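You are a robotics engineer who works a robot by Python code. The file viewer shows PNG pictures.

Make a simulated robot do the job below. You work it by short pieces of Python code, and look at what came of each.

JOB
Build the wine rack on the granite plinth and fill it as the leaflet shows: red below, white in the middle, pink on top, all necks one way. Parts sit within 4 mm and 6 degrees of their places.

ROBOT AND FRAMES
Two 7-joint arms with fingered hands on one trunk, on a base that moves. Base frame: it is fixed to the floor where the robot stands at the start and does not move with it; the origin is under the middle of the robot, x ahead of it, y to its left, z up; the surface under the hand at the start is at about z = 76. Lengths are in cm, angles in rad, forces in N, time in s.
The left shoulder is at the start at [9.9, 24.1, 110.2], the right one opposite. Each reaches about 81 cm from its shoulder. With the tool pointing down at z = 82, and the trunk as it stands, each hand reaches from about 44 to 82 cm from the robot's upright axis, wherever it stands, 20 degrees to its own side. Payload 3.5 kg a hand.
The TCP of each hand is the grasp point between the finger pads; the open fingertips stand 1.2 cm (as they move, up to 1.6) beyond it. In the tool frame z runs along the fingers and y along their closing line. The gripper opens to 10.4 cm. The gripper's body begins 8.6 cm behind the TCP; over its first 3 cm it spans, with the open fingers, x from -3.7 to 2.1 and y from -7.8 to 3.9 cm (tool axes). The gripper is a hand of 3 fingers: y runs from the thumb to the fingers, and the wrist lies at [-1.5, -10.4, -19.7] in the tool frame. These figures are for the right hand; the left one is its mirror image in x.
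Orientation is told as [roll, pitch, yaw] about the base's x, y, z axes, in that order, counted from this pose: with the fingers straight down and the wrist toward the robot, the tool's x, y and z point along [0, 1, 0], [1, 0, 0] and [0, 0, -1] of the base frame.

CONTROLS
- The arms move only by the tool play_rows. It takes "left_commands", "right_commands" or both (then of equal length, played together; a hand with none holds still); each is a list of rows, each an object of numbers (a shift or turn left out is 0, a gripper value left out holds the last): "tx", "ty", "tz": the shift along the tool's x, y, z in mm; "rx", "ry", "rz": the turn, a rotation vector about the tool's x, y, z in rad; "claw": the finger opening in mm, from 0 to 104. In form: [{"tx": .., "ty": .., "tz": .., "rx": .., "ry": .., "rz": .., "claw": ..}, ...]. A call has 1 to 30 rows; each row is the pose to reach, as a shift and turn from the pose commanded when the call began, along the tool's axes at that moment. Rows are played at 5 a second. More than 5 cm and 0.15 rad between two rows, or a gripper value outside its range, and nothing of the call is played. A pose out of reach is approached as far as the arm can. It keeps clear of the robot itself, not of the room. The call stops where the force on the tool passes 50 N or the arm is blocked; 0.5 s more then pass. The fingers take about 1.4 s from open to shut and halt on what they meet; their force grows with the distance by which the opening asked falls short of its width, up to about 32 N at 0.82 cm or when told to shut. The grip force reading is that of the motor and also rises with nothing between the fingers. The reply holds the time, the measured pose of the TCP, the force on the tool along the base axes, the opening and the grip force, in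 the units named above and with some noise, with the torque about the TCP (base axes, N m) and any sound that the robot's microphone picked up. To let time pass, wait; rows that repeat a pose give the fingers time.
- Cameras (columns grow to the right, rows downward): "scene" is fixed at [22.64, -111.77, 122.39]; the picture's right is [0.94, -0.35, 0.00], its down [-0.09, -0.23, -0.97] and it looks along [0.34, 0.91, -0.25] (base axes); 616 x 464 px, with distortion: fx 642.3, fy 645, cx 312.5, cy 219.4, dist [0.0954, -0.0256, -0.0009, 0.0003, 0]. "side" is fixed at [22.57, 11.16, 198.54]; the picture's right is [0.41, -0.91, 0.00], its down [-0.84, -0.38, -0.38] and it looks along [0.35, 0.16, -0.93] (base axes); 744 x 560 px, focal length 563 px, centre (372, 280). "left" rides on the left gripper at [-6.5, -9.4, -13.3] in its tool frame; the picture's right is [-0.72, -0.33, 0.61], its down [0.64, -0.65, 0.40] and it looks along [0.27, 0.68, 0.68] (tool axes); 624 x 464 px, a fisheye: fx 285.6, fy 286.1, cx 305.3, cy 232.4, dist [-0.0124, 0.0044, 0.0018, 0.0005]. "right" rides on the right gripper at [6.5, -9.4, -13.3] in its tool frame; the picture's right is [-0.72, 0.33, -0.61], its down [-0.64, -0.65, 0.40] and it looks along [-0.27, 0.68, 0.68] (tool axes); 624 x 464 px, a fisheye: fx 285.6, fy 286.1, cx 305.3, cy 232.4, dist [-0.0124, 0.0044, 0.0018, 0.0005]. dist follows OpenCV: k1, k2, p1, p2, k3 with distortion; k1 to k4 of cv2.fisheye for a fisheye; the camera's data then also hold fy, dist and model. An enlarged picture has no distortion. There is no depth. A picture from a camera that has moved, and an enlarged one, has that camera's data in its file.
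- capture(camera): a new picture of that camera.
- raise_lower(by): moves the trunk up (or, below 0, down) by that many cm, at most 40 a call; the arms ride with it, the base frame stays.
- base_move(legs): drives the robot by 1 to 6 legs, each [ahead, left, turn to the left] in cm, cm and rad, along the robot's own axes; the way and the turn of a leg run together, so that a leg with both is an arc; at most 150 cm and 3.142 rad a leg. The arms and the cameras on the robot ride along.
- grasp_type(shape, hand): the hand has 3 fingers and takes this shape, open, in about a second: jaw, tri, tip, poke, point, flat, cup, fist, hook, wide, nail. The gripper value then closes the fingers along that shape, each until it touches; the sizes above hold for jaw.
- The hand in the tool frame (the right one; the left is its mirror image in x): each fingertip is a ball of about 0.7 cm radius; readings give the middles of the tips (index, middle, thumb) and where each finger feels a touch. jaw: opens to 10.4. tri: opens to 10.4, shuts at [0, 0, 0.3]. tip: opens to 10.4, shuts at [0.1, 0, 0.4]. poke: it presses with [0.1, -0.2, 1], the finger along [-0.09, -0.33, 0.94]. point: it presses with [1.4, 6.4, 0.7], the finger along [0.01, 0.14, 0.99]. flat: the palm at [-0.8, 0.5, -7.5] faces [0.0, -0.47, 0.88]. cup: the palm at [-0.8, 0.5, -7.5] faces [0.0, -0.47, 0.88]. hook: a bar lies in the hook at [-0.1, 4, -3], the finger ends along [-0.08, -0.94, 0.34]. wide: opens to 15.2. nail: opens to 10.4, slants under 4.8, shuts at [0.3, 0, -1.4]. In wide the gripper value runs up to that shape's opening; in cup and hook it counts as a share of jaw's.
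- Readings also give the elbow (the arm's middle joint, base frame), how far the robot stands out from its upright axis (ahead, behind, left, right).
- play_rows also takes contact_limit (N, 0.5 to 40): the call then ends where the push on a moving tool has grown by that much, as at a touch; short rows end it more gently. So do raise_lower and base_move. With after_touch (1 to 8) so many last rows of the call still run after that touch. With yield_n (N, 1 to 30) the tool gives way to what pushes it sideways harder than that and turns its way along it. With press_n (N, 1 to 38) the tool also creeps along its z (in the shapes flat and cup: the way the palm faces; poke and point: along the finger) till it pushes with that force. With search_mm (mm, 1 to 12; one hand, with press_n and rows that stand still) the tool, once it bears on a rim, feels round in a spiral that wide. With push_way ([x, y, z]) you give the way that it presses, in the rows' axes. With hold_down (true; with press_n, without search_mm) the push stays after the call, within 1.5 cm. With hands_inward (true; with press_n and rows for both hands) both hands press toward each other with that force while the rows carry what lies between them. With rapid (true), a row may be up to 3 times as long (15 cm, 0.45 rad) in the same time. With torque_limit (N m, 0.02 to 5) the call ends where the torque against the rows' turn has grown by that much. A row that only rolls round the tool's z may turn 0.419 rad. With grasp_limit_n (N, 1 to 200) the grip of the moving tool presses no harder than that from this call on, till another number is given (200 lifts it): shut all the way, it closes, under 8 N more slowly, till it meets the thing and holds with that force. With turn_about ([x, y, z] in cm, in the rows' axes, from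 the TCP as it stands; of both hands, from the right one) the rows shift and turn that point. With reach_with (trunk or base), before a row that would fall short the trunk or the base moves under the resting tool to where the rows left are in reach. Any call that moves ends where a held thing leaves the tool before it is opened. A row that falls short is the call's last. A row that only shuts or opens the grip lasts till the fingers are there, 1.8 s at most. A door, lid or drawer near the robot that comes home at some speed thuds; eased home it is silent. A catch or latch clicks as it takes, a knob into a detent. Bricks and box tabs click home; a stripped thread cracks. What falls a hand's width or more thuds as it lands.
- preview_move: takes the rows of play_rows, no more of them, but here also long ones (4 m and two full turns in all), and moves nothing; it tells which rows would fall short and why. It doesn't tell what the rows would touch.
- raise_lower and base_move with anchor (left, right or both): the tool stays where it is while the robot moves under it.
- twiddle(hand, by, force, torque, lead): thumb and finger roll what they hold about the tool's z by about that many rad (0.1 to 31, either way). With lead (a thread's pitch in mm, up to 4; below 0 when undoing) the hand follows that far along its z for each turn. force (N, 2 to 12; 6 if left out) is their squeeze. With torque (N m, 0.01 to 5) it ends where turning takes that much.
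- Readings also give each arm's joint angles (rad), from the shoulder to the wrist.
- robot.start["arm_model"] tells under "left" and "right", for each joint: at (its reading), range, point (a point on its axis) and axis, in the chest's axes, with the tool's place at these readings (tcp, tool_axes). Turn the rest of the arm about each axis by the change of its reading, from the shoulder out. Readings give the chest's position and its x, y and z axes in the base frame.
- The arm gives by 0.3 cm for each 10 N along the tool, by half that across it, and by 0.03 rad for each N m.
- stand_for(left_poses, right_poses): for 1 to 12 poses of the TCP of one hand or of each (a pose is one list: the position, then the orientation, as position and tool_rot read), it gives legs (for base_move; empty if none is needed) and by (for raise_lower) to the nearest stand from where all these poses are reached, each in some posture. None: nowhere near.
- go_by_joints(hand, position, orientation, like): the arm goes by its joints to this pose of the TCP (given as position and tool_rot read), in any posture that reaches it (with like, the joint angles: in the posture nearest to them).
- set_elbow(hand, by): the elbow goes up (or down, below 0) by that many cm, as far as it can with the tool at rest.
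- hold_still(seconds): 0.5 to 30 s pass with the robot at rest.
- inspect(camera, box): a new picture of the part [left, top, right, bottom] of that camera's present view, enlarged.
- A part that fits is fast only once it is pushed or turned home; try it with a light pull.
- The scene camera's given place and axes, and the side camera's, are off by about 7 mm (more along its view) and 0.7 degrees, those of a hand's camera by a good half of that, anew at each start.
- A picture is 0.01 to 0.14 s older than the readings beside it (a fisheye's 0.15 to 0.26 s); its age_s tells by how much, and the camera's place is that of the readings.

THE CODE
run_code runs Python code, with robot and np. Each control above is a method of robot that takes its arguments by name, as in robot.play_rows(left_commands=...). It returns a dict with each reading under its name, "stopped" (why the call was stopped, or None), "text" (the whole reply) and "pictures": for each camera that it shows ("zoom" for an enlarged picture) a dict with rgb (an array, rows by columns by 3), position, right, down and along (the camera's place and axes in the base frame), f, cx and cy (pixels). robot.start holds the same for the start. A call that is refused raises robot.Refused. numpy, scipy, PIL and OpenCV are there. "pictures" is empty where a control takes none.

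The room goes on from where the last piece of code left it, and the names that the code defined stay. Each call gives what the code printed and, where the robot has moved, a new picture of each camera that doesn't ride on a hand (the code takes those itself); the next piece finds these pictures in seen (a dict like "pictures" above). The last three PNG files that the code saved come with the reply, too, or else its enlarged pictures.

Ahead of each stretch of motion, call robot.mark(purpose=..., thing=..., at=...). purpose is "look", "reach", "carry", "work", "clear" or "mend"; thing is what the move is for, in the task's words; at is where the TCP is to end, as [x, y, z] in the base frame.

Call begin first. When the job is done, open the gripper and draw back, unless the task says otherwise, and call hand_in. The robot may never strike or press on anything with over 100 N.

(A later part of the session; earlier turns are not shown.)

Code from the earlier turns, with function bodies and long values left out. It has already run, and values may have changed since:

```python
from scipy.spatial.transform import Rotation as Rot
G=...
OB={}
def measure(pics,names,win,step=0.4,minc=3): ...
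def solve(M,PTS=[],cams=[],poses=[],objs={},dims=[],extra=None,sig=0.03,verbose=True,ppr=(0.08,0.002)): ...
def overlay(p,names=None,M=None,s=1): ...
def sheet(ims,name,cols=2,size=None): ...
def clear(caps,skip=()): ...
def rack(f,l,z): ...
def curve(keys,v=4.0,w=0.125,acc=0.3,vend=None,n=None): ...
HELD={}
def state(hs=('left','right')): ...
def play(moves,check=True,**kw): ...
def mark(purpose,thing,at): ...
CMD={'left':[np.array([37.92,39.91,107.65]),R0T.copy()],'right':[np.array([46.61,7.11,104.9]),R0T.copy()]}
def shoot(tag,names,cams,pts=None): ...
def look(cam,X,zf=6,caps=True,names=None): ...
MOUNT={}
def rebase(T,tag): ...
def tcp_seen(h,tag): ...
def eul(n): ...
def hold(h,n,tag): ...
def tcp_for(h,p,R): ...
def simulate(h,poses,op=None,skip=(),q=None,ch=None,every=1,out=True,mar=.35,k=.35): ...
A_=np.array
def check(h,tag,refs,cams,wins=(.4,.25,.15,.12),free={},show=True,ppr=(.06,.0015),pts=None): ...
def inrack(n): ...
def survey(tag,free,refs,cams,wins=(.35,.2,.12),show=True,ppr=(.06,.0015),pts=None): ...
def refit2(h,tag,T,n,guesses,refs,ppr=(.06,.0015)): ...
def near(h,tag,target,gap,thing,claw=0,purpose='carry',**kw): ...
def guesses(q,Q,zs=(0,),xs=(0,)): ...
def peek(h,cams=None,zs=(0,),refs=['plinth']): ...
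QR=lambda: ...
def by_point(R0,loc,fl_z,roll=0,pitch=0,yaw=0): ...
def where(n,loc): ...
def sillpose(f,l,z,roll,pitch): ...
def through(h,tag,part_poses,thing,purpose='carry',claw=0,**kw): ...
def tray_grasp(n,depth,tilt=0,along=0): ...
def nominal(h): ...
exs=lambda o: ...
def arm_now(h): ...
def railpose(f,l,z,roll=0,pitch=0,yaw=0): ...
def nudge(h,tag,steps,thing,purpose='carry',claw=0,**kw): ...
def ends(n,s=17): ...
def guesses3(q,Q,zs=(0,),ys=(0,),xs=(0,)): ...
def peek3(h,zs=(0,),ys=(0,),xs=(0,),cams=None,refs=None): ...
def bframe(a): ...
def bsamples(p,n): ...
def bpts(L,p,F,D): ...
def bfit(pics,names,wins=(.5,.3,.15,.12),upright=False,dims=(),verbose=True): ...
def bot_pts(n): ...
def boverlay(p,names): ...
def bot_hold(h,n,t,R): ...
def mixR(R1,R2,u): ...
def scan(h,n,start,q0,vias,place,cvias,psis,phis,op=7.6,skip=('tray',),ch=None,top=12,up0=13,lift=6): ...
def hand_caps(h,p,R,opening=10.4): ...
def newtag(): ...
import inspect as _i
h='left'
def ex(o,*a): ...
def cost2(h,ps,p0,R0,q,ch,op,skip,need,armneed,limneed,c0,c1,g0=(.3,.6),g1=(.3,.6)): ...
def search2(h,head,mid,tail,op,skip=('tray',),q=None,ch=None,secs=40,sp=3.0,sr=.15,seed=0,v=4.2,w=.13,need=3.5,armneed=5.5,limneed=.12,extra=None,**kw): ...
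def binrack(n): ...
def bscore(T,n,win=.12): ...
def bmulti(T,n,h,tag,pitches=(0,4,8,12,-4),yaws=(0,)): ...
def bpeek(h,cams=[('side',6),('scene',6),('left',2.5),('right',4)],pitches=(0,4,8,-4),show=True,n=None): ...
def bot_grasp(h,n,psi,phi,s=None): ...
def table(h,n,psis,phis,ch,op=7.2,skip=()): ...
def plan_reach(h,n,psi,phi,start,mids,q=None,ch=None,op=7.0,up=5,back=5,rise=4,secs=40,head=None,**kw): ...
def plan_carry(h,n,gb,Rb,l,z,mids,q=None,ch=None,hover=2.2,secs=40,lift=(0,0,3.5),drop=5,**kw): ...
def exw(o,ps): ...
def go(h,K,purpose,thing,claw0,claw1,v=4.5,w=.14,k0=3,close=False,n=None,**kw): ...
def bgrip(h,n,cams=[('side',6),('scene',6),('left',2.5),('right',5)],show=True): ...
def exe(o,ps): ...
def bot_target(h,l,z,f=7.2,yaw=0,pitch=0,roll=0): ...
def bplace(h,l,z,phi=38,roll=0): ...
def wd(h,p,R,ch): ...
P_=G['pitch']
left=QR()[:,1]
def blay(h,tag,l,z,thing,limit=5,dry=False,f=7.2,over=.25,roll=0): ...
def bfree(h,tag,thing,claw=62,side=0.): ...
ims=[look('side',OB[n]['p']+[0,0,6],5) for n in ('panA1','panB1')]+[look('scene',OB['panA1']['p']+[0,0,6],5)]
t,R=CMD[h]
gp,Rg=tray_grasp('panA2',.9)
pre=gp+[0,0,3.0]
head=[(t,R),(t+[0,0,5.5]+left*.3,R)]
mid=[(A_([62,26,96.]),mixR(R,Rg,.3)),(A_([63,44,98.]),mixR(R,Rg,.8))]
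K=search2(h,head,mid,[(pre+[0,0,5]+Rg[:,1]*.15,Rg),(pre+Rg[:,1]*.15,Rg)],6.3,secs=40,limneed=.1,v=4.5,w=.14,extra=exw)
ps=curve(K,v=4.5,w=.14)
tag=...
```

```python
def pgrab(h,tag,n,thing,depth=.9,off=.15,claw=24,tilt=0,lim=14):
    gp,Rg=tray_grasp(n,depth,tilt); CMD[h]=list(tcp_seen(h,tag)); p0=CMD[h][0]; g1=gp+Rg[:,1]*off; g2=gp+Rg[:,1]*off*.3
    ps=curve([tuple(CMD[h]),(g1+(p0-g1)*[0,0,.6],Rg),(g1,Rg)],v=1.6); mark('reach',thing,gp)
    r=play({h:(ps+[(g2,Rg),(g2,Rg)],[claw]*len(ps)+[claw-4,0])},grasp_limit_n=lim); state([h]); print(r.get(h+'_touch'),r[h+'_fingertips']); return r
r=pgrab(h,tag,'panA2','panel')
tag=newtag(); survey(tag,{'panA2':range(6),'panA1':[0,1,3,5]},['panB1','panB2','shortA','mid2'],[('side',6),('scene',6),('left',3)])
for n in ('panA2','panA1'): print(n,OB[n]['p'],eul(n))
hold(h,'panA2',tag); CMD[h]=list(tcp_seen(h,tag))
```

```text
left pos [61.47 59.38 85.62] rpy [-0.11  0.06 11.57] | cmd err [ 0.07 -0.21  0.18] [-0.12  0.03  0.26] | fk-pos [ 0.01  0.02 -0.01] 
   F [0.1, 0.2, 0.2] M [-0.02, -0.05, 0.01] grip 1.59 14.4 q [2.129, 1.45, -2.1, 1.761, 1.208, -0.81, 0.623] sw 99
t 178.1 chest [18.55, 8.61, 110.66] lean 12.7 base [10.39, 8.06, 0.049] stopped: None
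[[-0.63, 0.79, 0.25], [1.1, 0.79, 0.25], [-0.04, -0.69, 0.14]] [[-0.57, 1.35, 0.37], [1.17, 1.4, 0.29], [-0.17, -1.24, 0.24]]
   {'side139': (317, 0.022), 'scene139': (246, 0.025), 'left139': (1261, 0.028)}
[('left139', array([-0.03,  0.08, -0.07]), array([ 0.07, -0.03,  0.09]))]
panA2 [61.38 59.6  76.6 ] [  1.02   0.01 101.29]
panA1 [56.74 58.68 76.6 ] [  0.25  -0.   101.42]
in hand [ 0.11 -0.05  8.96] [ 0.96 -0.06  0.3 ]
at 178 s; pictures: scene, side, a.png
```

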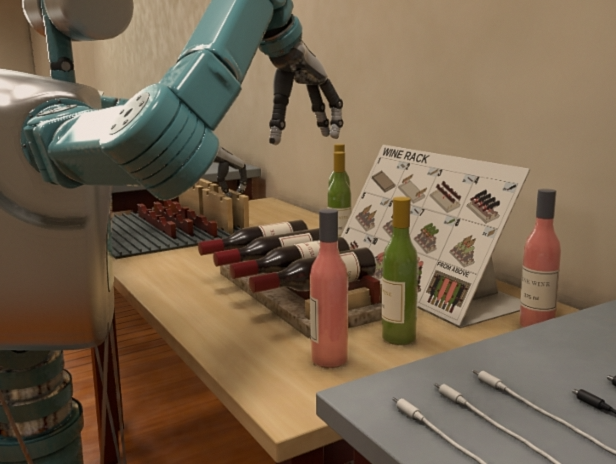

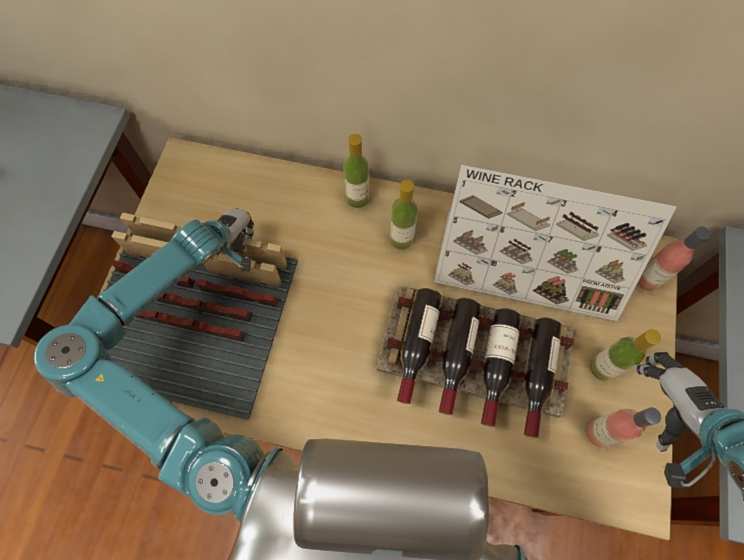

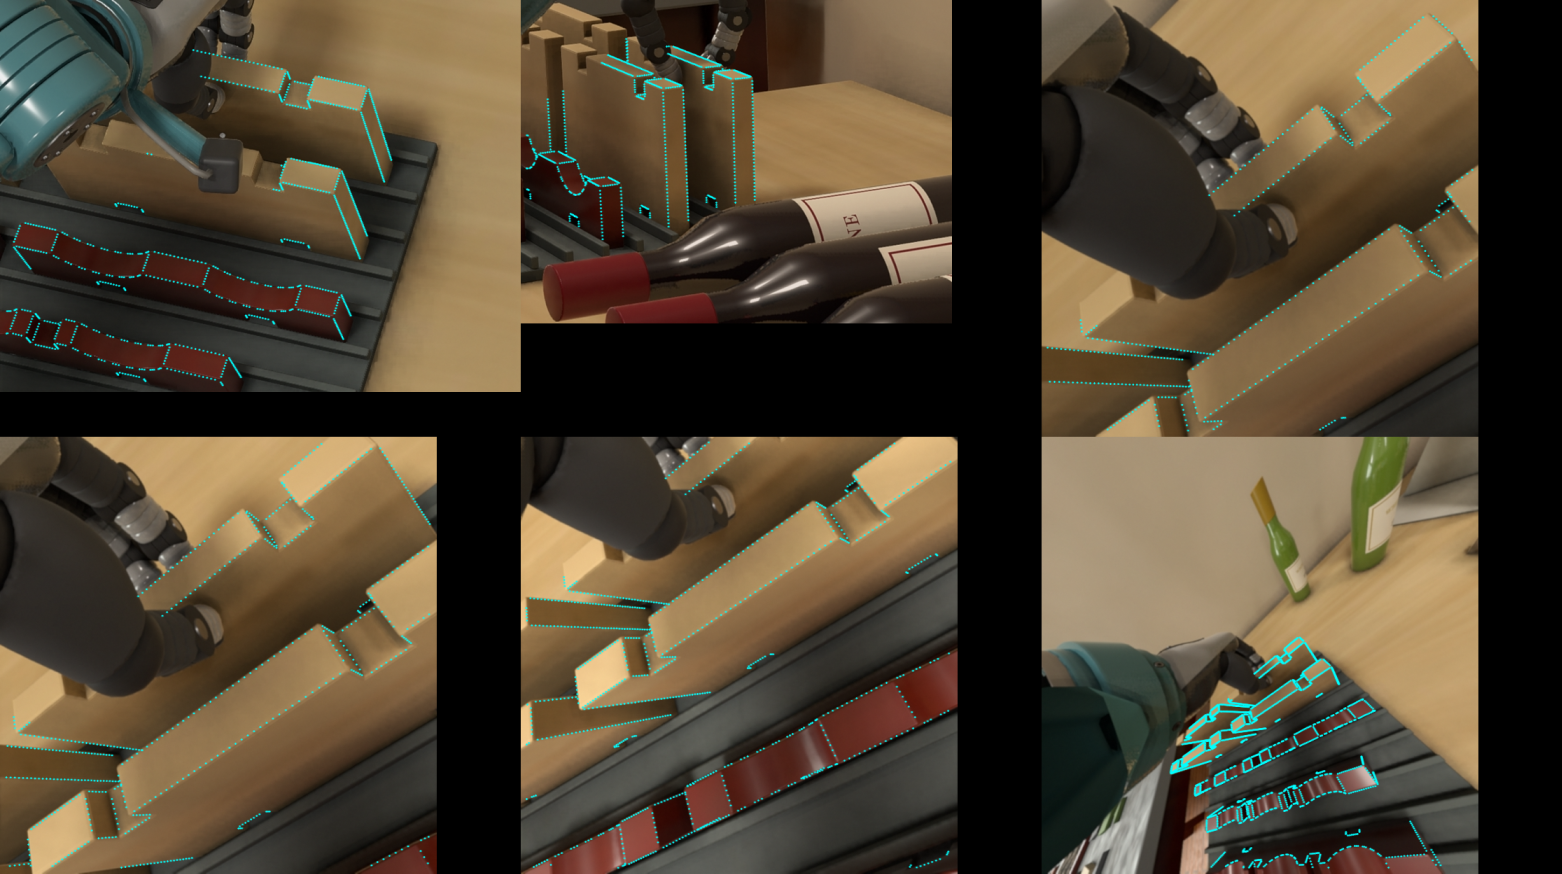

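```python
nominal(h); print(HELD[h][1])
def panpose(f,l,z,roll=0,pitch=0,yaw=0): return rack(f,l,z),QR()@Rot.from_euler('xyz',[roll,pitch,yaw],degrees=True).as_matrix()
t,R=CMD[h]; hov,tR=tcp_for(h,*panpose(.07,-P_-.06,9.0))
head=[(t,R),(t+[0,0,5],R)]
mid=[(A_([62,48,100.]),mixR(R,tR,.15)),(A_([63,26,104.]),mixR(R,tR,.6)),(A_([64,4,104.]),mixR(R,tR,.95))]
K=search2(h,head,mid,[(hov+[0,0,5],tR),(hov,tR)],1.5,skip=(),secs=60,limneed=.15,v=4.2,w=.125,extra=exe,need=3.0)
ps=curve(K,v=4.2,w=.125); q1=simulate(h,ps,1.5,skip=()); print(simulate.W)
```

```text
[0.11 0.   8.96]
cost 12.0 -> 7.7 in 120 rounds {'hand': 0.5, 'held': -0.7, 'arm': 14.7, 'body': 22.5} {'hand': 7.8, 'held': 1.7, 'arm': 23.6, 'body': 6.8}
   via [67.3 38.3 99.5] [ -3.   1. -21.]
   via [ 65.8  20.5 103.6] [  0.   2. -46.]
   via [ 64.9   5.8 105.2] [  2.  -1. -69.]
1 [61.5 59.4 86.3] sw 98 [ 2.14  1.45 -2.09  1.77  1.22 -0.83  0.61] (15.4, 'panA1') (0.9, 'panA1') (0.1, 'tray') 
2 [61.7 58.6 88.1] sw 96 [ 2.17  1.45 -2.07  1.78  1.25 -0.88  0.58] (17.1, 'panA1') (2.2, 'panA1') (1.8, 'tray') 
3 [62.2 56.5 90.3] sw 94 [ 2.21  1.43 -2.04  1.8   1.31 -0.93  0.54] (19.3, 'panA1') (3.7, 'panA1') (3.1, 'panA1') 
4 [63.1 53.2 92.5] sw 93 [ 2.24  1.37 -2.01  1.82  1.37 -0.96  0.51] (21.4, 'panA1') (5.7, 'panA1') (3.2, 'panA1') 
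5 [63.9 49.7 94.3] sw 93 [ 2.26  1.31 -1.99  1.83  1.44 -0.98  0.47] (23.2, 'panA1') (7.5, 'panA1') (4.0, 'panA1') 
6 [64.6 46.1 95.9] sw 94 [ 2.27  1.23 -1.97  1.83  1.5  -0.99  0.43] (24.8, 'panA1') (10.1, 'panA1') (5.4, 'panA1') 
7 [65.3 42.3 97.4] sw 95 [ 2.27  1.15 -1.94  1.82  1.57 -0.99  0.4 ] (26.5, 'panA1') (13.2, 'panA1') (7.6, 'panA1') 
8 [65.9 38.5 98.7] sw 96 [ 2.27  1.07 -1.91  1.81  1.63 -0.99  0.36] (28.1, 'g2') (12.0, 'g2') (10.2, 'long1') 
9 [66.2 34.7 99.9] sw 97 [ 2.27  0.98 -1.88  1.79  1.69 -0.99  0.32] (26.9, 'g2') (10.1, 'g2') (9.2, 'long1') 
10 [ 66.3  30.8 101.1] sw 98 [ 2.26  0.89 -1.85  1.76  1.74 -0.99  0.28] (25.9, 'g2') (9.6, 'g2') (7.6, 'r4') 
11 [ 66.3  26.8 102. ] sw 100 [ 2.26  0.8  -1.82  1.74  1.78 -0.99  0.24] (25.4, 'g2') (10.7, 'g2') (6.7, 'r4') 
12 [ 66.   22.9 102.9] sw 101 [ 2.25  0.71 -1.79  1.71  1.81 -0.99  0.2 ] (25.3, 'g2') (13.0, 'g2') (6.7, 'r4') 
13 [ 65.7  18.9 103.5] sw 101 [ 2.24  0.61 -1.75  1.67  1.85 -0.99  0.15] (25.4, 'g2') (15.0, 'r4') (7.3, 'r4') 
14 [ 65.4  14.9 104.1] sw 102 [ 2.22  0.51 -1.72  1.61  1.88 -0.99  0.08] (25.8, 'g2') (15.6, 'r4') (7.9, 'r4') 
15 [ 65.2  10.8 104.3] sw 102 [ 2.2   0.41 -1.68  1.54  1.91 -0.99  0.01] (26.2, 'g2') (15.7, 'r3') (7.8, 'r3') 
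16 [ 64.9   6.8 104. ] sw 101 [ 2.16  0.29 -1.65  1.45  1.94 -0.99 -0.08] (26.7, 'g2') (15.5, 'r3') (7.9, 'r3') 
17 [ 64.6   2.8 103.3] sw 101 [ 2.12  0.18 -1.63  1.34  1.97 -1.   -0.17] (27.2, 'g2') (14.7, 'r2') (6.9, 'r2') 
18 [ 64.3  -0.7 101.9] sw 100 [ 2.08  0.06 -1.61  1.22  1.99 -1.01 -0.26] (27.0, 'leaflet') (13.3, 'r2') (5.5, 'r2') 
19 [64.2 -3.1 99.9] sw 99 [ 2.03 -0.01 -1.61  1.15  1.99 -1.01 -0.32] (25.8, 'leaflet') (11.4, 'r2') (4.1, 'r2') 
20 [64.1 -4.1 98. ] sw 98 [ 2.   -0.05 -1.62  1.12  1.98 -0.99 -0.35] (24.7, 'leaflet') (9.7, 'r2') (3.0, 'r2') 
21 [64.1 -4.4 96.6] sw 98 [ 1.97 -0.05 -1.63  1.12  1.97 -0.97 -0.35] (24.0, 'leaflet') (8.4, 'r2') (2.1, 'r2') 
22 [64.1 -4.4 96.1] sw 98 [ 1.96 -0.05 -1.64  1.12  1.97 -0.96 -0.35] (23.6, 'r3') (7.8, 'r2') (1.7, 'r1') 
{'arm': (15.4, 'panA1'), 'hand': (0.9, 'panA1'), 'held': (0.1, 'tray'), 'short': 0, 'lim': 0.35, 'sw': 99, 'n': 22}
at 178 s; pictures: none, as the robot has not moved
```

```python
r=go(h,K,'carry','panel',0,0,v=4.2,w=.125)
REF=['plinth','sillA','sillB','long1','long2']
tag=peek3(h,zs=(0,),ys=(0,),xs=(-3,0,3))
sheet([overlay(p) for p in check.T][:9],'a.png',3,size=.7); print([p['cam'] for p in check.T])
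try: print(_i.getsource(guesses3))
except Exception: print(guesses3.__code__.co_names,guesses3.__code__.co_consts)
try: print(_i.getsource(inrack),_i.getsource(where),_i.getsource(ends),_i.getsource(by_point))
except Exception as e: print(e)
```

```text
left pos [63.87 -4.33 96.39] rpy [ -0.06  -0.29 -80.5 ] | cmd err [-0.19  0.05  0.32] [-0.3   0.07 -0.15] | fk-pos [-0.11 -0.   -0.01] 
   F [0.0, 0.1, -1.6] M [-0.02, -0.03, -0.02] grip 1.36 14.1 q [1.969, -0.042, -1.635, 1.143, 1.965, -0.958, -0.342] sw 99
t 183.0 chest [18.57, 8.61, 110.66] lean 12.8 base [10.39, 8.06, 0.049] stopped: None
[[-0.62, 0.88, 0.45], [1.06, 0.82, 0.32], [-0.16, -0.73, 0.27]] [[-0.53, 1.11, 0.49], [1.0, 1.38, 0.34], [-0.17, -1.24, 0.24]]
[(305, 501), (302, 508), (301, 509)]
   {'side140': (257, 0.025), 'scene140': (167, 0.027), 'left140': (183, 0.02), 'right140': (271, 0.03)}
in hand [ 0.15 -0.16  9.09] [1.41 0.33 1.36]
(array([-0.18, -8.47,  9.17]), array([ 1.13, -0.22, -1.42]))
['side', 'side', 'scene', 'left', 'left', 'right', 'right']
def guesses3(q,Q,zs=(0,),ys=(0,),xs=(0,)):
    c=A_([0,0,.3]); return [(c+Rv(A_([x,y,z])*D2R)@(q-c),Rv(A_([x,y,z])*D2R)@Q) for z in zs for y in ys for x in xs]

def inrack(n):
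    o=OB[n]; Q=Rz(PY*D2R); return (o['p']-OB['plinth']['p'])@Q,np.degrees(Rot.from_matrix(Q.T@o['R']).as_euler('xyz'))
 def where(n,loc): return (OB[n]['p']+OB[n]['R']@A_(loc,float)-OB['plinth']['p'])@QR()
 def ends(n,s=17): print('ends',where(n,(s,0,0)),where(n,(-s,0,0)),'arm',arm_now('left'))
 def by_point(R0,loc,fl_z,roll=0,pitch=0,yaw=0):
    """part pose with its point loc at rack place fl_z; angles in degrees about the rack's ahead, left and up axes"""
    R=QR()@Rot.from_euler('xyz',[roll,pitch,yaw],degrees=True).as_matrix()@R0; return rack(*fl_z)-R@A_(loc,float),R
at 183 s; pictures: scene, side, a.png
```

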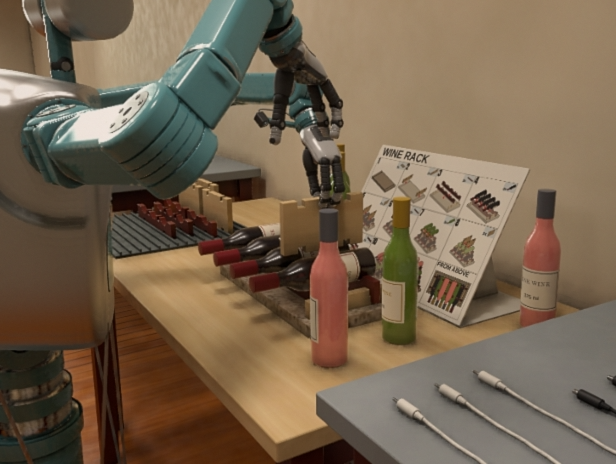

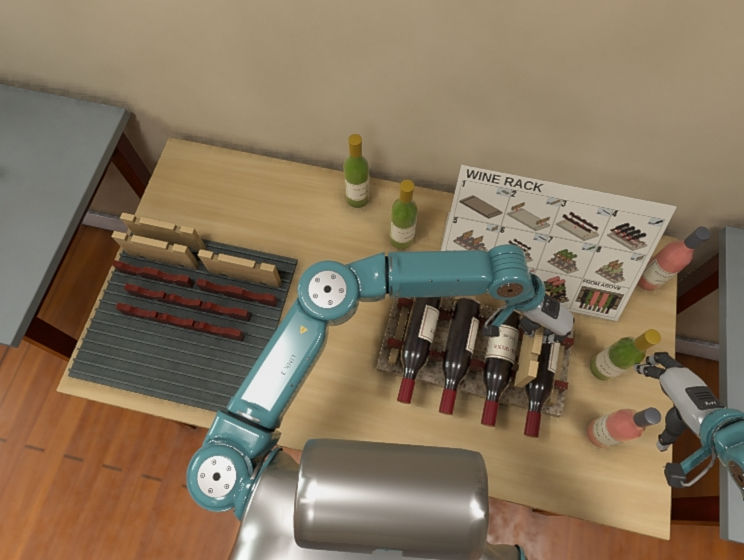

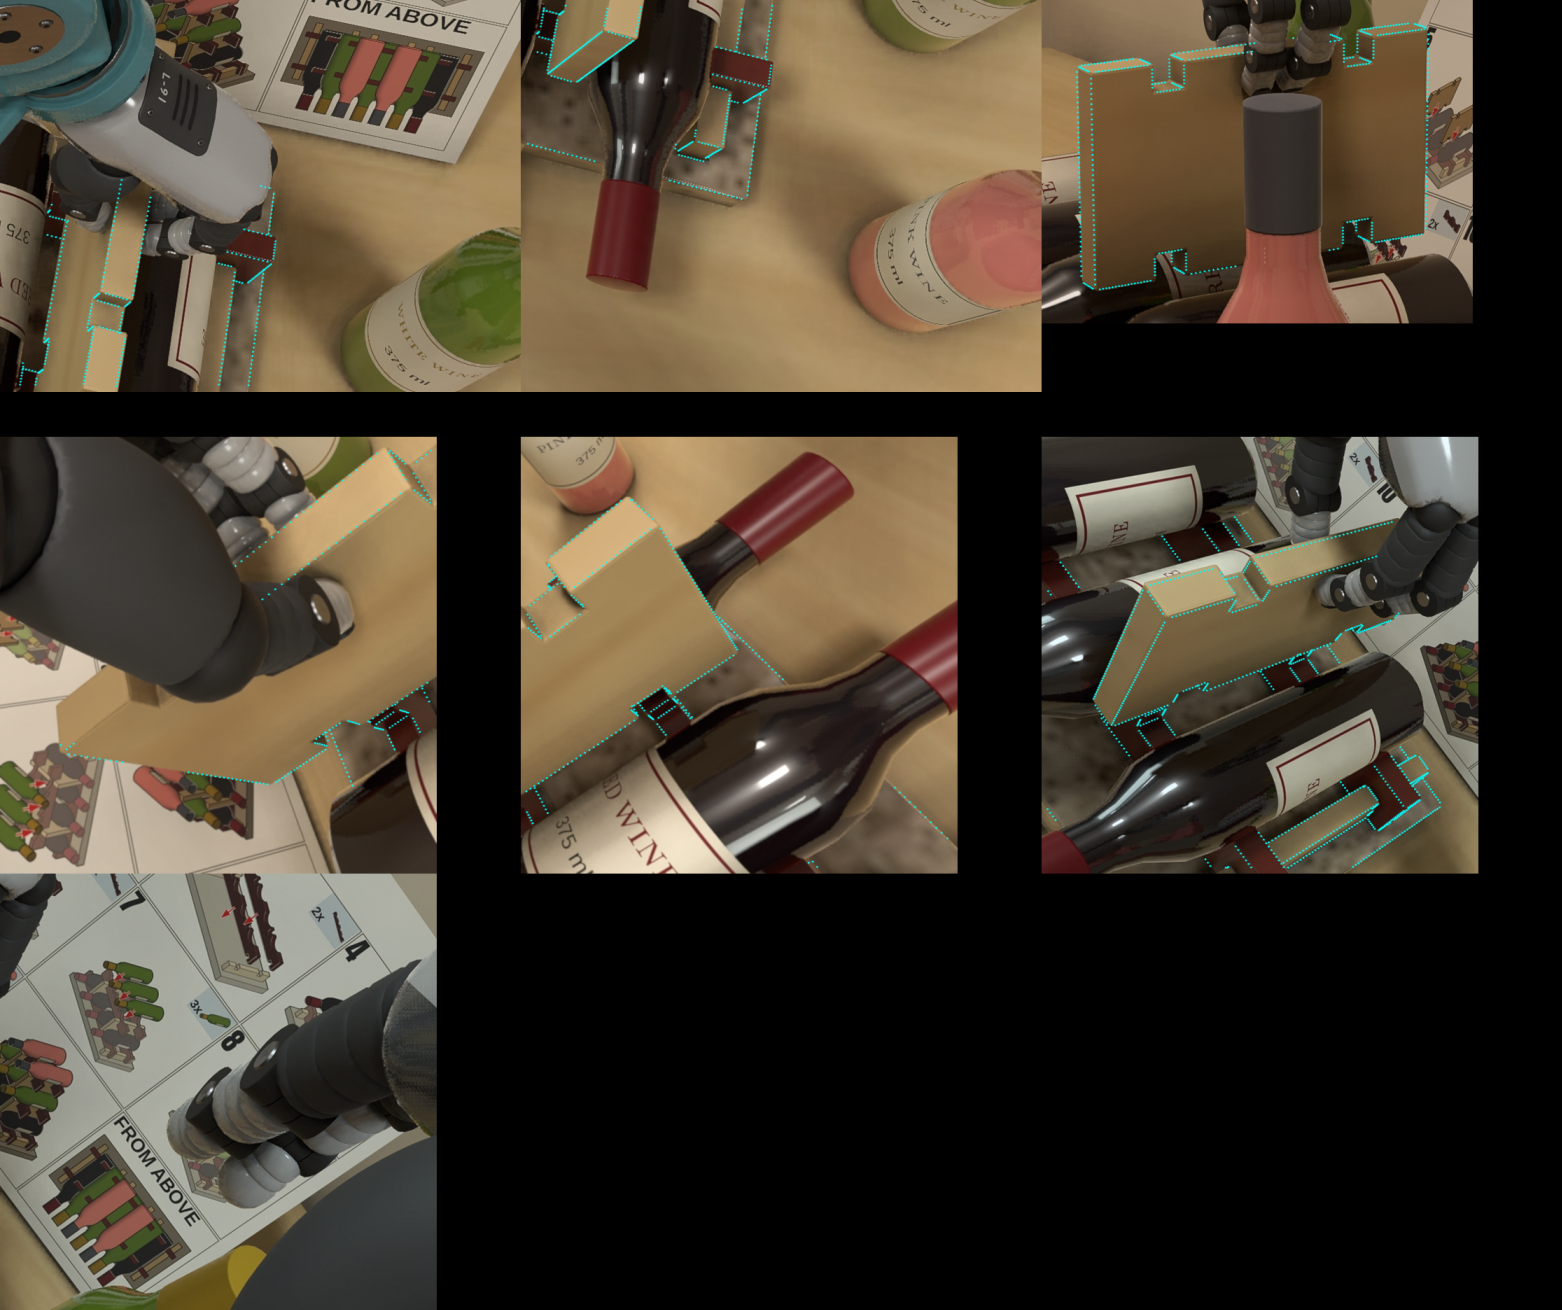

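```python
T2=shoot(tag,['long1','long2'],[('side',6),('right',4)]); rebase(T2,tag); T=check.T+T2
poses=sorted(set(p['pose'] for p in T if p['cam'] in MOUNT))
for win in (.2,.12):
    M=measure(T,['panA2']+REF,win); sd=solve(M,poses=poses,objs={'panA2':range(6),'long1':[0,1,3,5],'long2':[0,1,3,5]},ppr=(.06,.0015),verbose=win<.15)
for n in ('long1','long2'):
    print(n,inrack(n),'notches',where(n,(P_,0,G['Hr'])),where(n,(-P_,0,G['Hr'])),[round(sd[('o',n,i)],3) for i in (0,1)])
hold(h,'panA2',tag); print(inrack('panA2'))
```

```text
{'side140': (738, 0.028), 'scene140': (169, 0.033), 'left140': (181, 0.024), 'right140': (788, 0.026)}
long1 (array([ 4.87, -0.03,  0.69]), array([-0.56,  0.  , 90.08])) notches [4.82 8.48 4.82] [ 4.84 -8.55  4.82] [np.float64(0.009), np.float64(0.016)]
long2 (array([-4.75, -0.05,  0.71]), array([-0.29,  0.02, 90.07])) notches [-4.78  8.47  4.83] [-4.76 -8.57  4.84] [np.float64(0.01), np.float64(0.016)]
in hand [ 0.13 -0.14  9.07] [1.16 0.26 1.31]
(array([-0.19, -8.49,  9.18]), array([ 0.84, -0.17, -1.37]))
at 183 s; pictures: 1016_zoom.png, 1018_zoom.png, 1019_zoom.png
```

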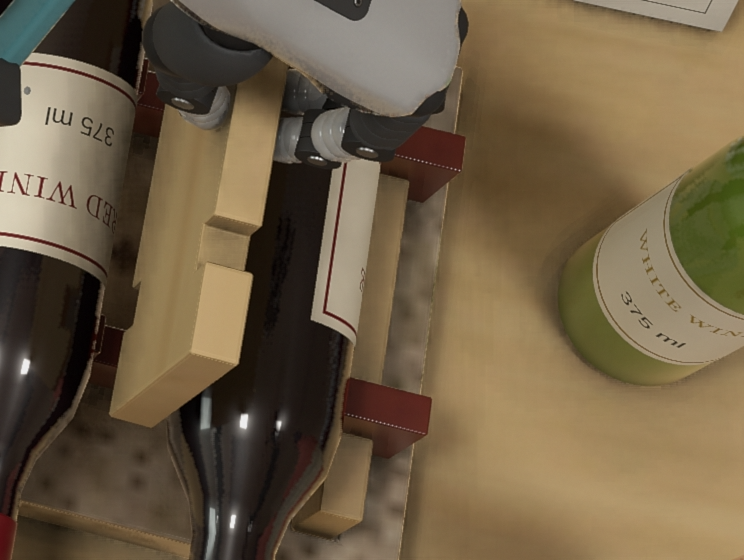

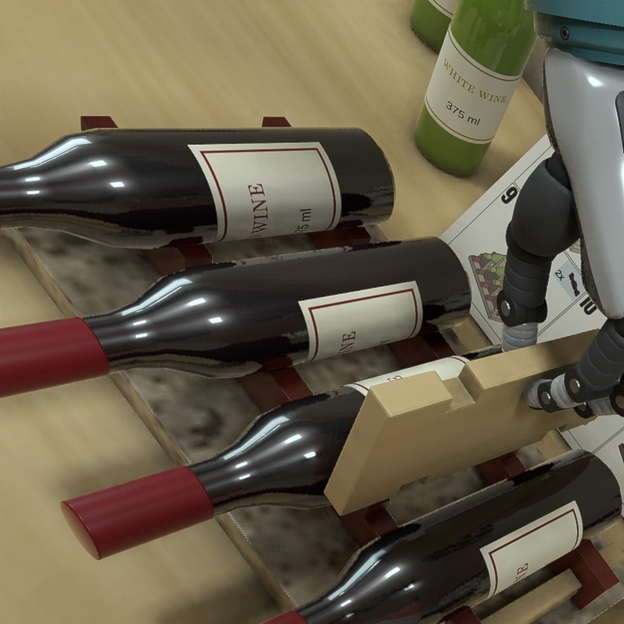

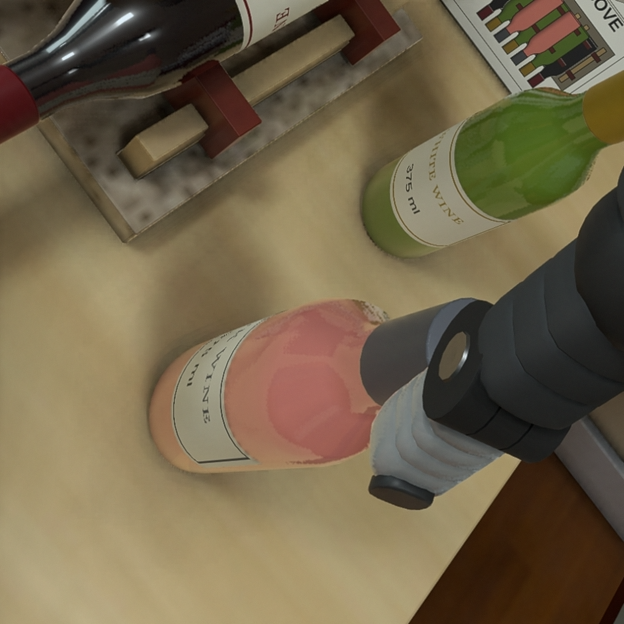

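```python
def small(show=(0,2,3,5)):
    T=check.T; sheet([overlay(p) for p in T][:6],'a.png',3,size=.6)
F0,L0=.04,-8.56
r=through(h,tag,[panpose(F0-.1,L0+.03,8.8,.4,0,-.7),panpose(F0,L0,8.0),panpose(F0,L0,7.0),panpose(F0,L0,6.1),panpose(F0,L0,5.5),panpose(F0,L0,5.15)],'panel',contact_limit=3)
tag=peek3(h,xs=(0,2,-2)); small(); ends('panA2',4.8)
```

```text
left pos [64.05 -4.22 92.38] rpy [ -0.06  -1.38 -79.41] | cmd err [-0.    0.1   0.04] [-0.18 -0.25 -0.37] | fk-pos [ 0.02 -0.03  0.02] 
   F [-0.3, -0.6, -1.2] M [-0.02, 0.0, -0.04] grip 1.35 13.9 q [1.892, -0.024, -1.665, 1.175, 1.902, -0.878, -0.325] sw 98
t 185.2 chest [18.56, 8.61, 110.66] lean 12.8 base [10.39, 8.06, 0.049] stopped: None
[[-0.48, 0.77, 0.32], [0.93, 0.82, 0.35], [-0.14, -0.67, 0.21]]
[(255, 417), (257, 418), (254, 416)]
   {'side141': (265, 0.02), 'scene141': (127, 0.022), 'left141': (133, 0.023), 'right141': (300, 0.029)}
in hand [ 0.1  -0.22  9.06] [ 1.8  -0.32 -1.38]
(array([ 0.07, -8.51,  5.25]), array([0.44, 0.46, 2.34]))
ends [ 4.87 -8.32  5.21] [-4.72 -8.71  5.28] arm (16.8, 'panA2')
at 185 s; pictures: scene, side, a.png
```

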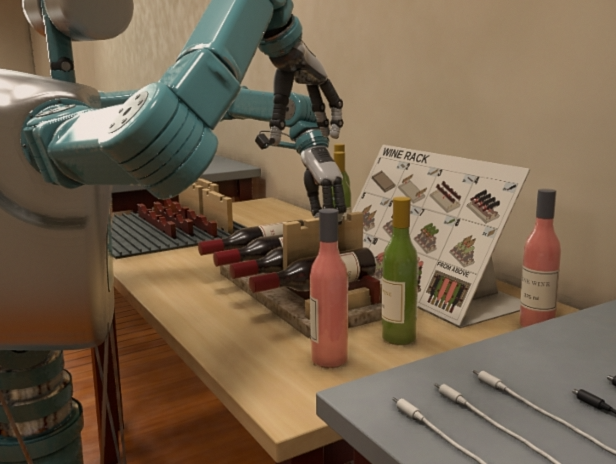

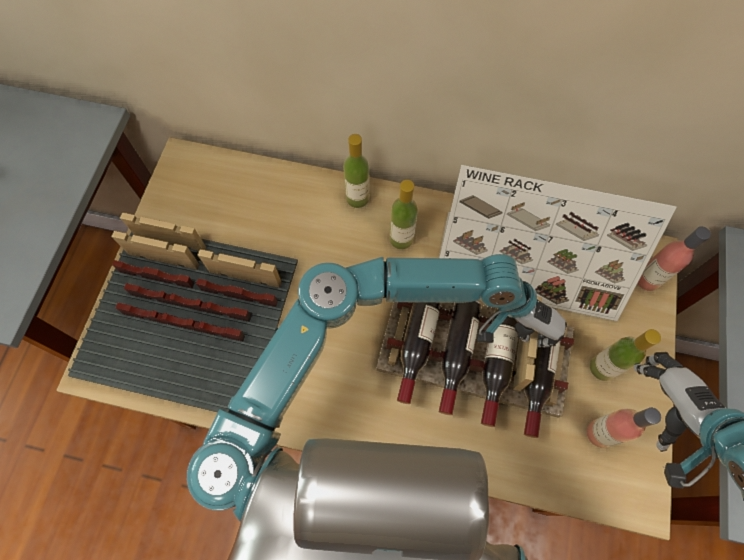

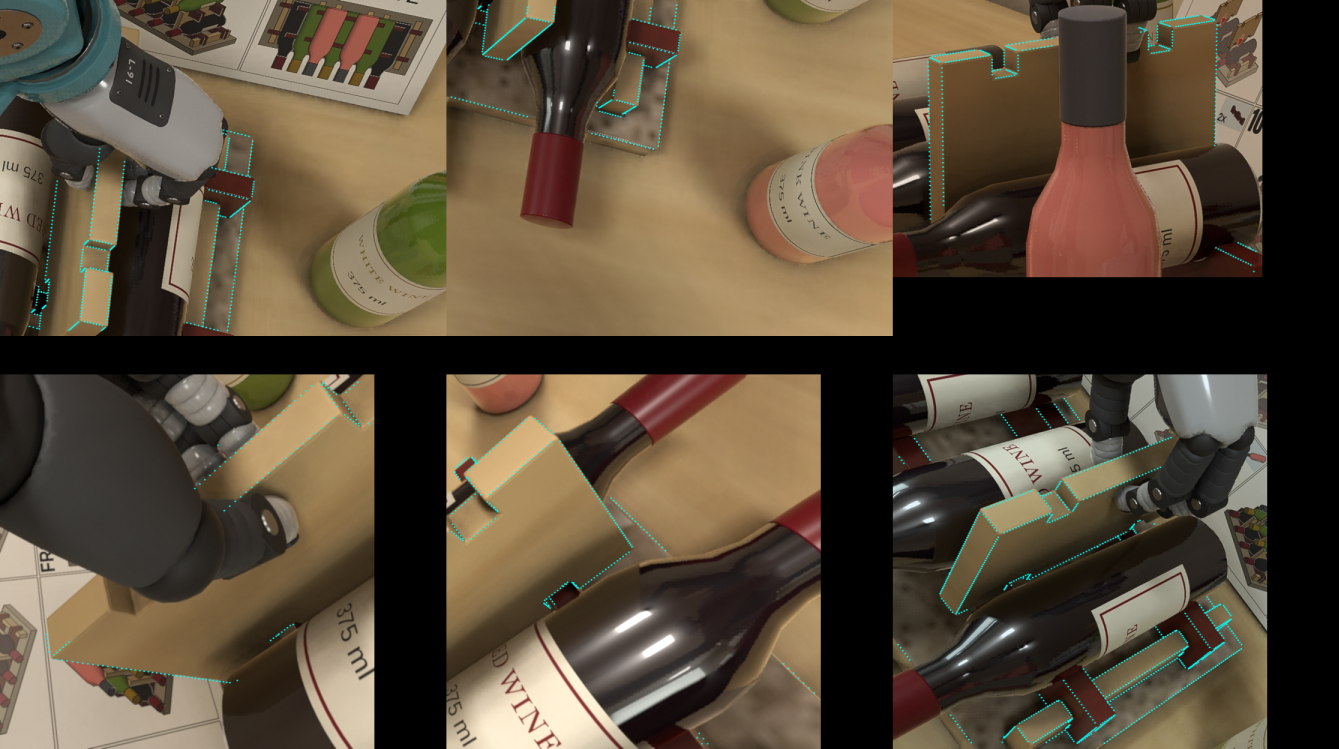

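```python
r=through(h,tag,[panpose(F0,L0,5.1,.2,.2,.8),panpose(F0,L0,5.0),panpose(F0,L0,4.75),panpose(F0,L0,4.4),panpose(F0,L0,4.05),panpose(F0,L0,3.85)],'panel',contact_limit=2.5)
tag=peek3(h,zs=(0,2,-2)); small(); ends('panA2',4.8)
```

```text
left pos [63.84 -4.3  91.07] rpy [  0.34  -1.6  -81.7 ] | cmd err [-0.15  0.    0.04] [0.19 0.03 0.03] | fk-pos [-0.03 -0.   -0.12] 
   F [0.3, 0.1, -0.7] M [0.01, -0.02, 0.0] grip 1.34 13.8 q [1.854, -0.023, -1.66, 1.175, 1.892, -0.871, -0.38] sw 96
t 186.7 chest [18.56, 8.61, 110.66] lean 12.8 base [10.39, 8.06, 0.049] stopped: None
[[-0.48, 0.82, 0.34], [0.97, 0.81, 0.34], [-0.03, -0.66, 0.24]]
[(233, 368), (235, 366), (234, 366)]
   {'side142': (250, 0.023), 'scene142': (139, 0.021), 'left142': (132, 0.018), 'right142': (284, 0.03)}
in hand [ 0.02 -0.19  9.07] [ 1.58 -0.86 -0.76]
(array([-0.06, -8.49,  3.77]), array([ 0.05,  0.51, -0.61]))
ends [ 4.74 -8.54  3.73] [-4.86 -8.44  3.81] arm (16.8, 'panA2')
at 187 s; pictures: scene, side, a.png
```

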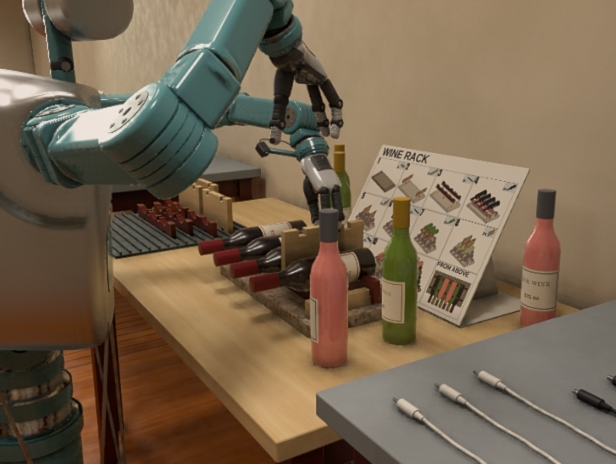

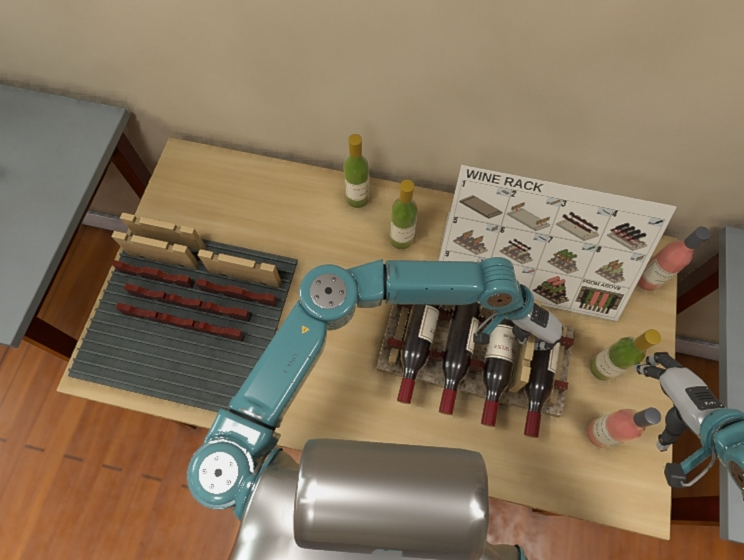

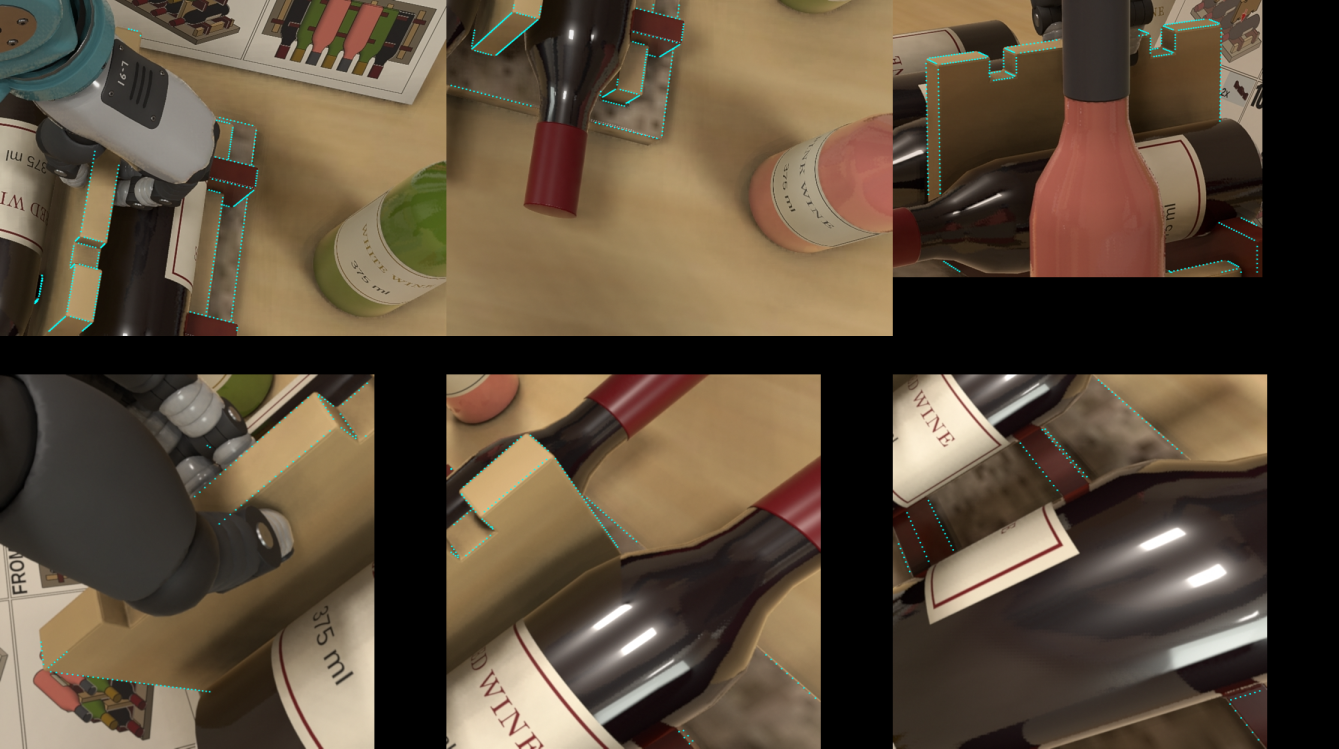

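```python
r=through(h,tag,[panpose(F0,L0,3.77),panpose(F0,L0,3.7),panpose(F0,L0,3.5),panpose(F0,L0,3.2),panpose(F0,L0,2.85),panpose(F0,L0,2.55),panpose(F0,L0,2.4),panpose(F0,L0,2.3)],'panel',contact_limit=3.5)
tag=peek3(h,zs=(0,2,-2)); small(); ends('panA2',4.8)
```

```text
left pos [64.   -4.27 89.77] rpy [  0.63  -1.83 -81.25] | cmd err [0. 0. 0.] [0. 0. 0.] | fk-pos [-0.14 -0.11 -0.08] 
   F [-0.1, 0.4, 0.9] M [-0.02, -0.02, 0.0] grip 1.34 14.1 q [1.855, -0.021, -1.703, 1.187, 1.899, -0.822, -0.375] sw 98
t 189.0 chest [18.52, 8.53, 110.58] lean 12.8 base [10.39, 8.06, 0.049] stopped: stopped in row 8 (left hand): the force on the tool changed by as much as was asked; the commanded pose now lies on the row's line, as far along as the tool got
[[-0.46, 0.74, 0.43], [1.05, 0.89, 0.3], [-0.09, -0.74, 0.18]]
[(224, 394), (224, 394), (223, 394)]
   {'side143': (253, 0.024), 'scene143': (151, 0.025), 'left143': (98, 0.016), 'right143': (309, 0.023)}
in hand [ 0.06 -0.2   9.05] [ 1.71 -0.75 -0.72]
(array([ 0.09, -8.55,  2.5 ]), array([-0.07,  0.05, -0.14]))
ends [ 4.89 -8.56  2.49] [-4.71 -8.54  2.5 ] arm (16.8, 'panA2')
at 189 s; pictures: scene, side, a.png
```

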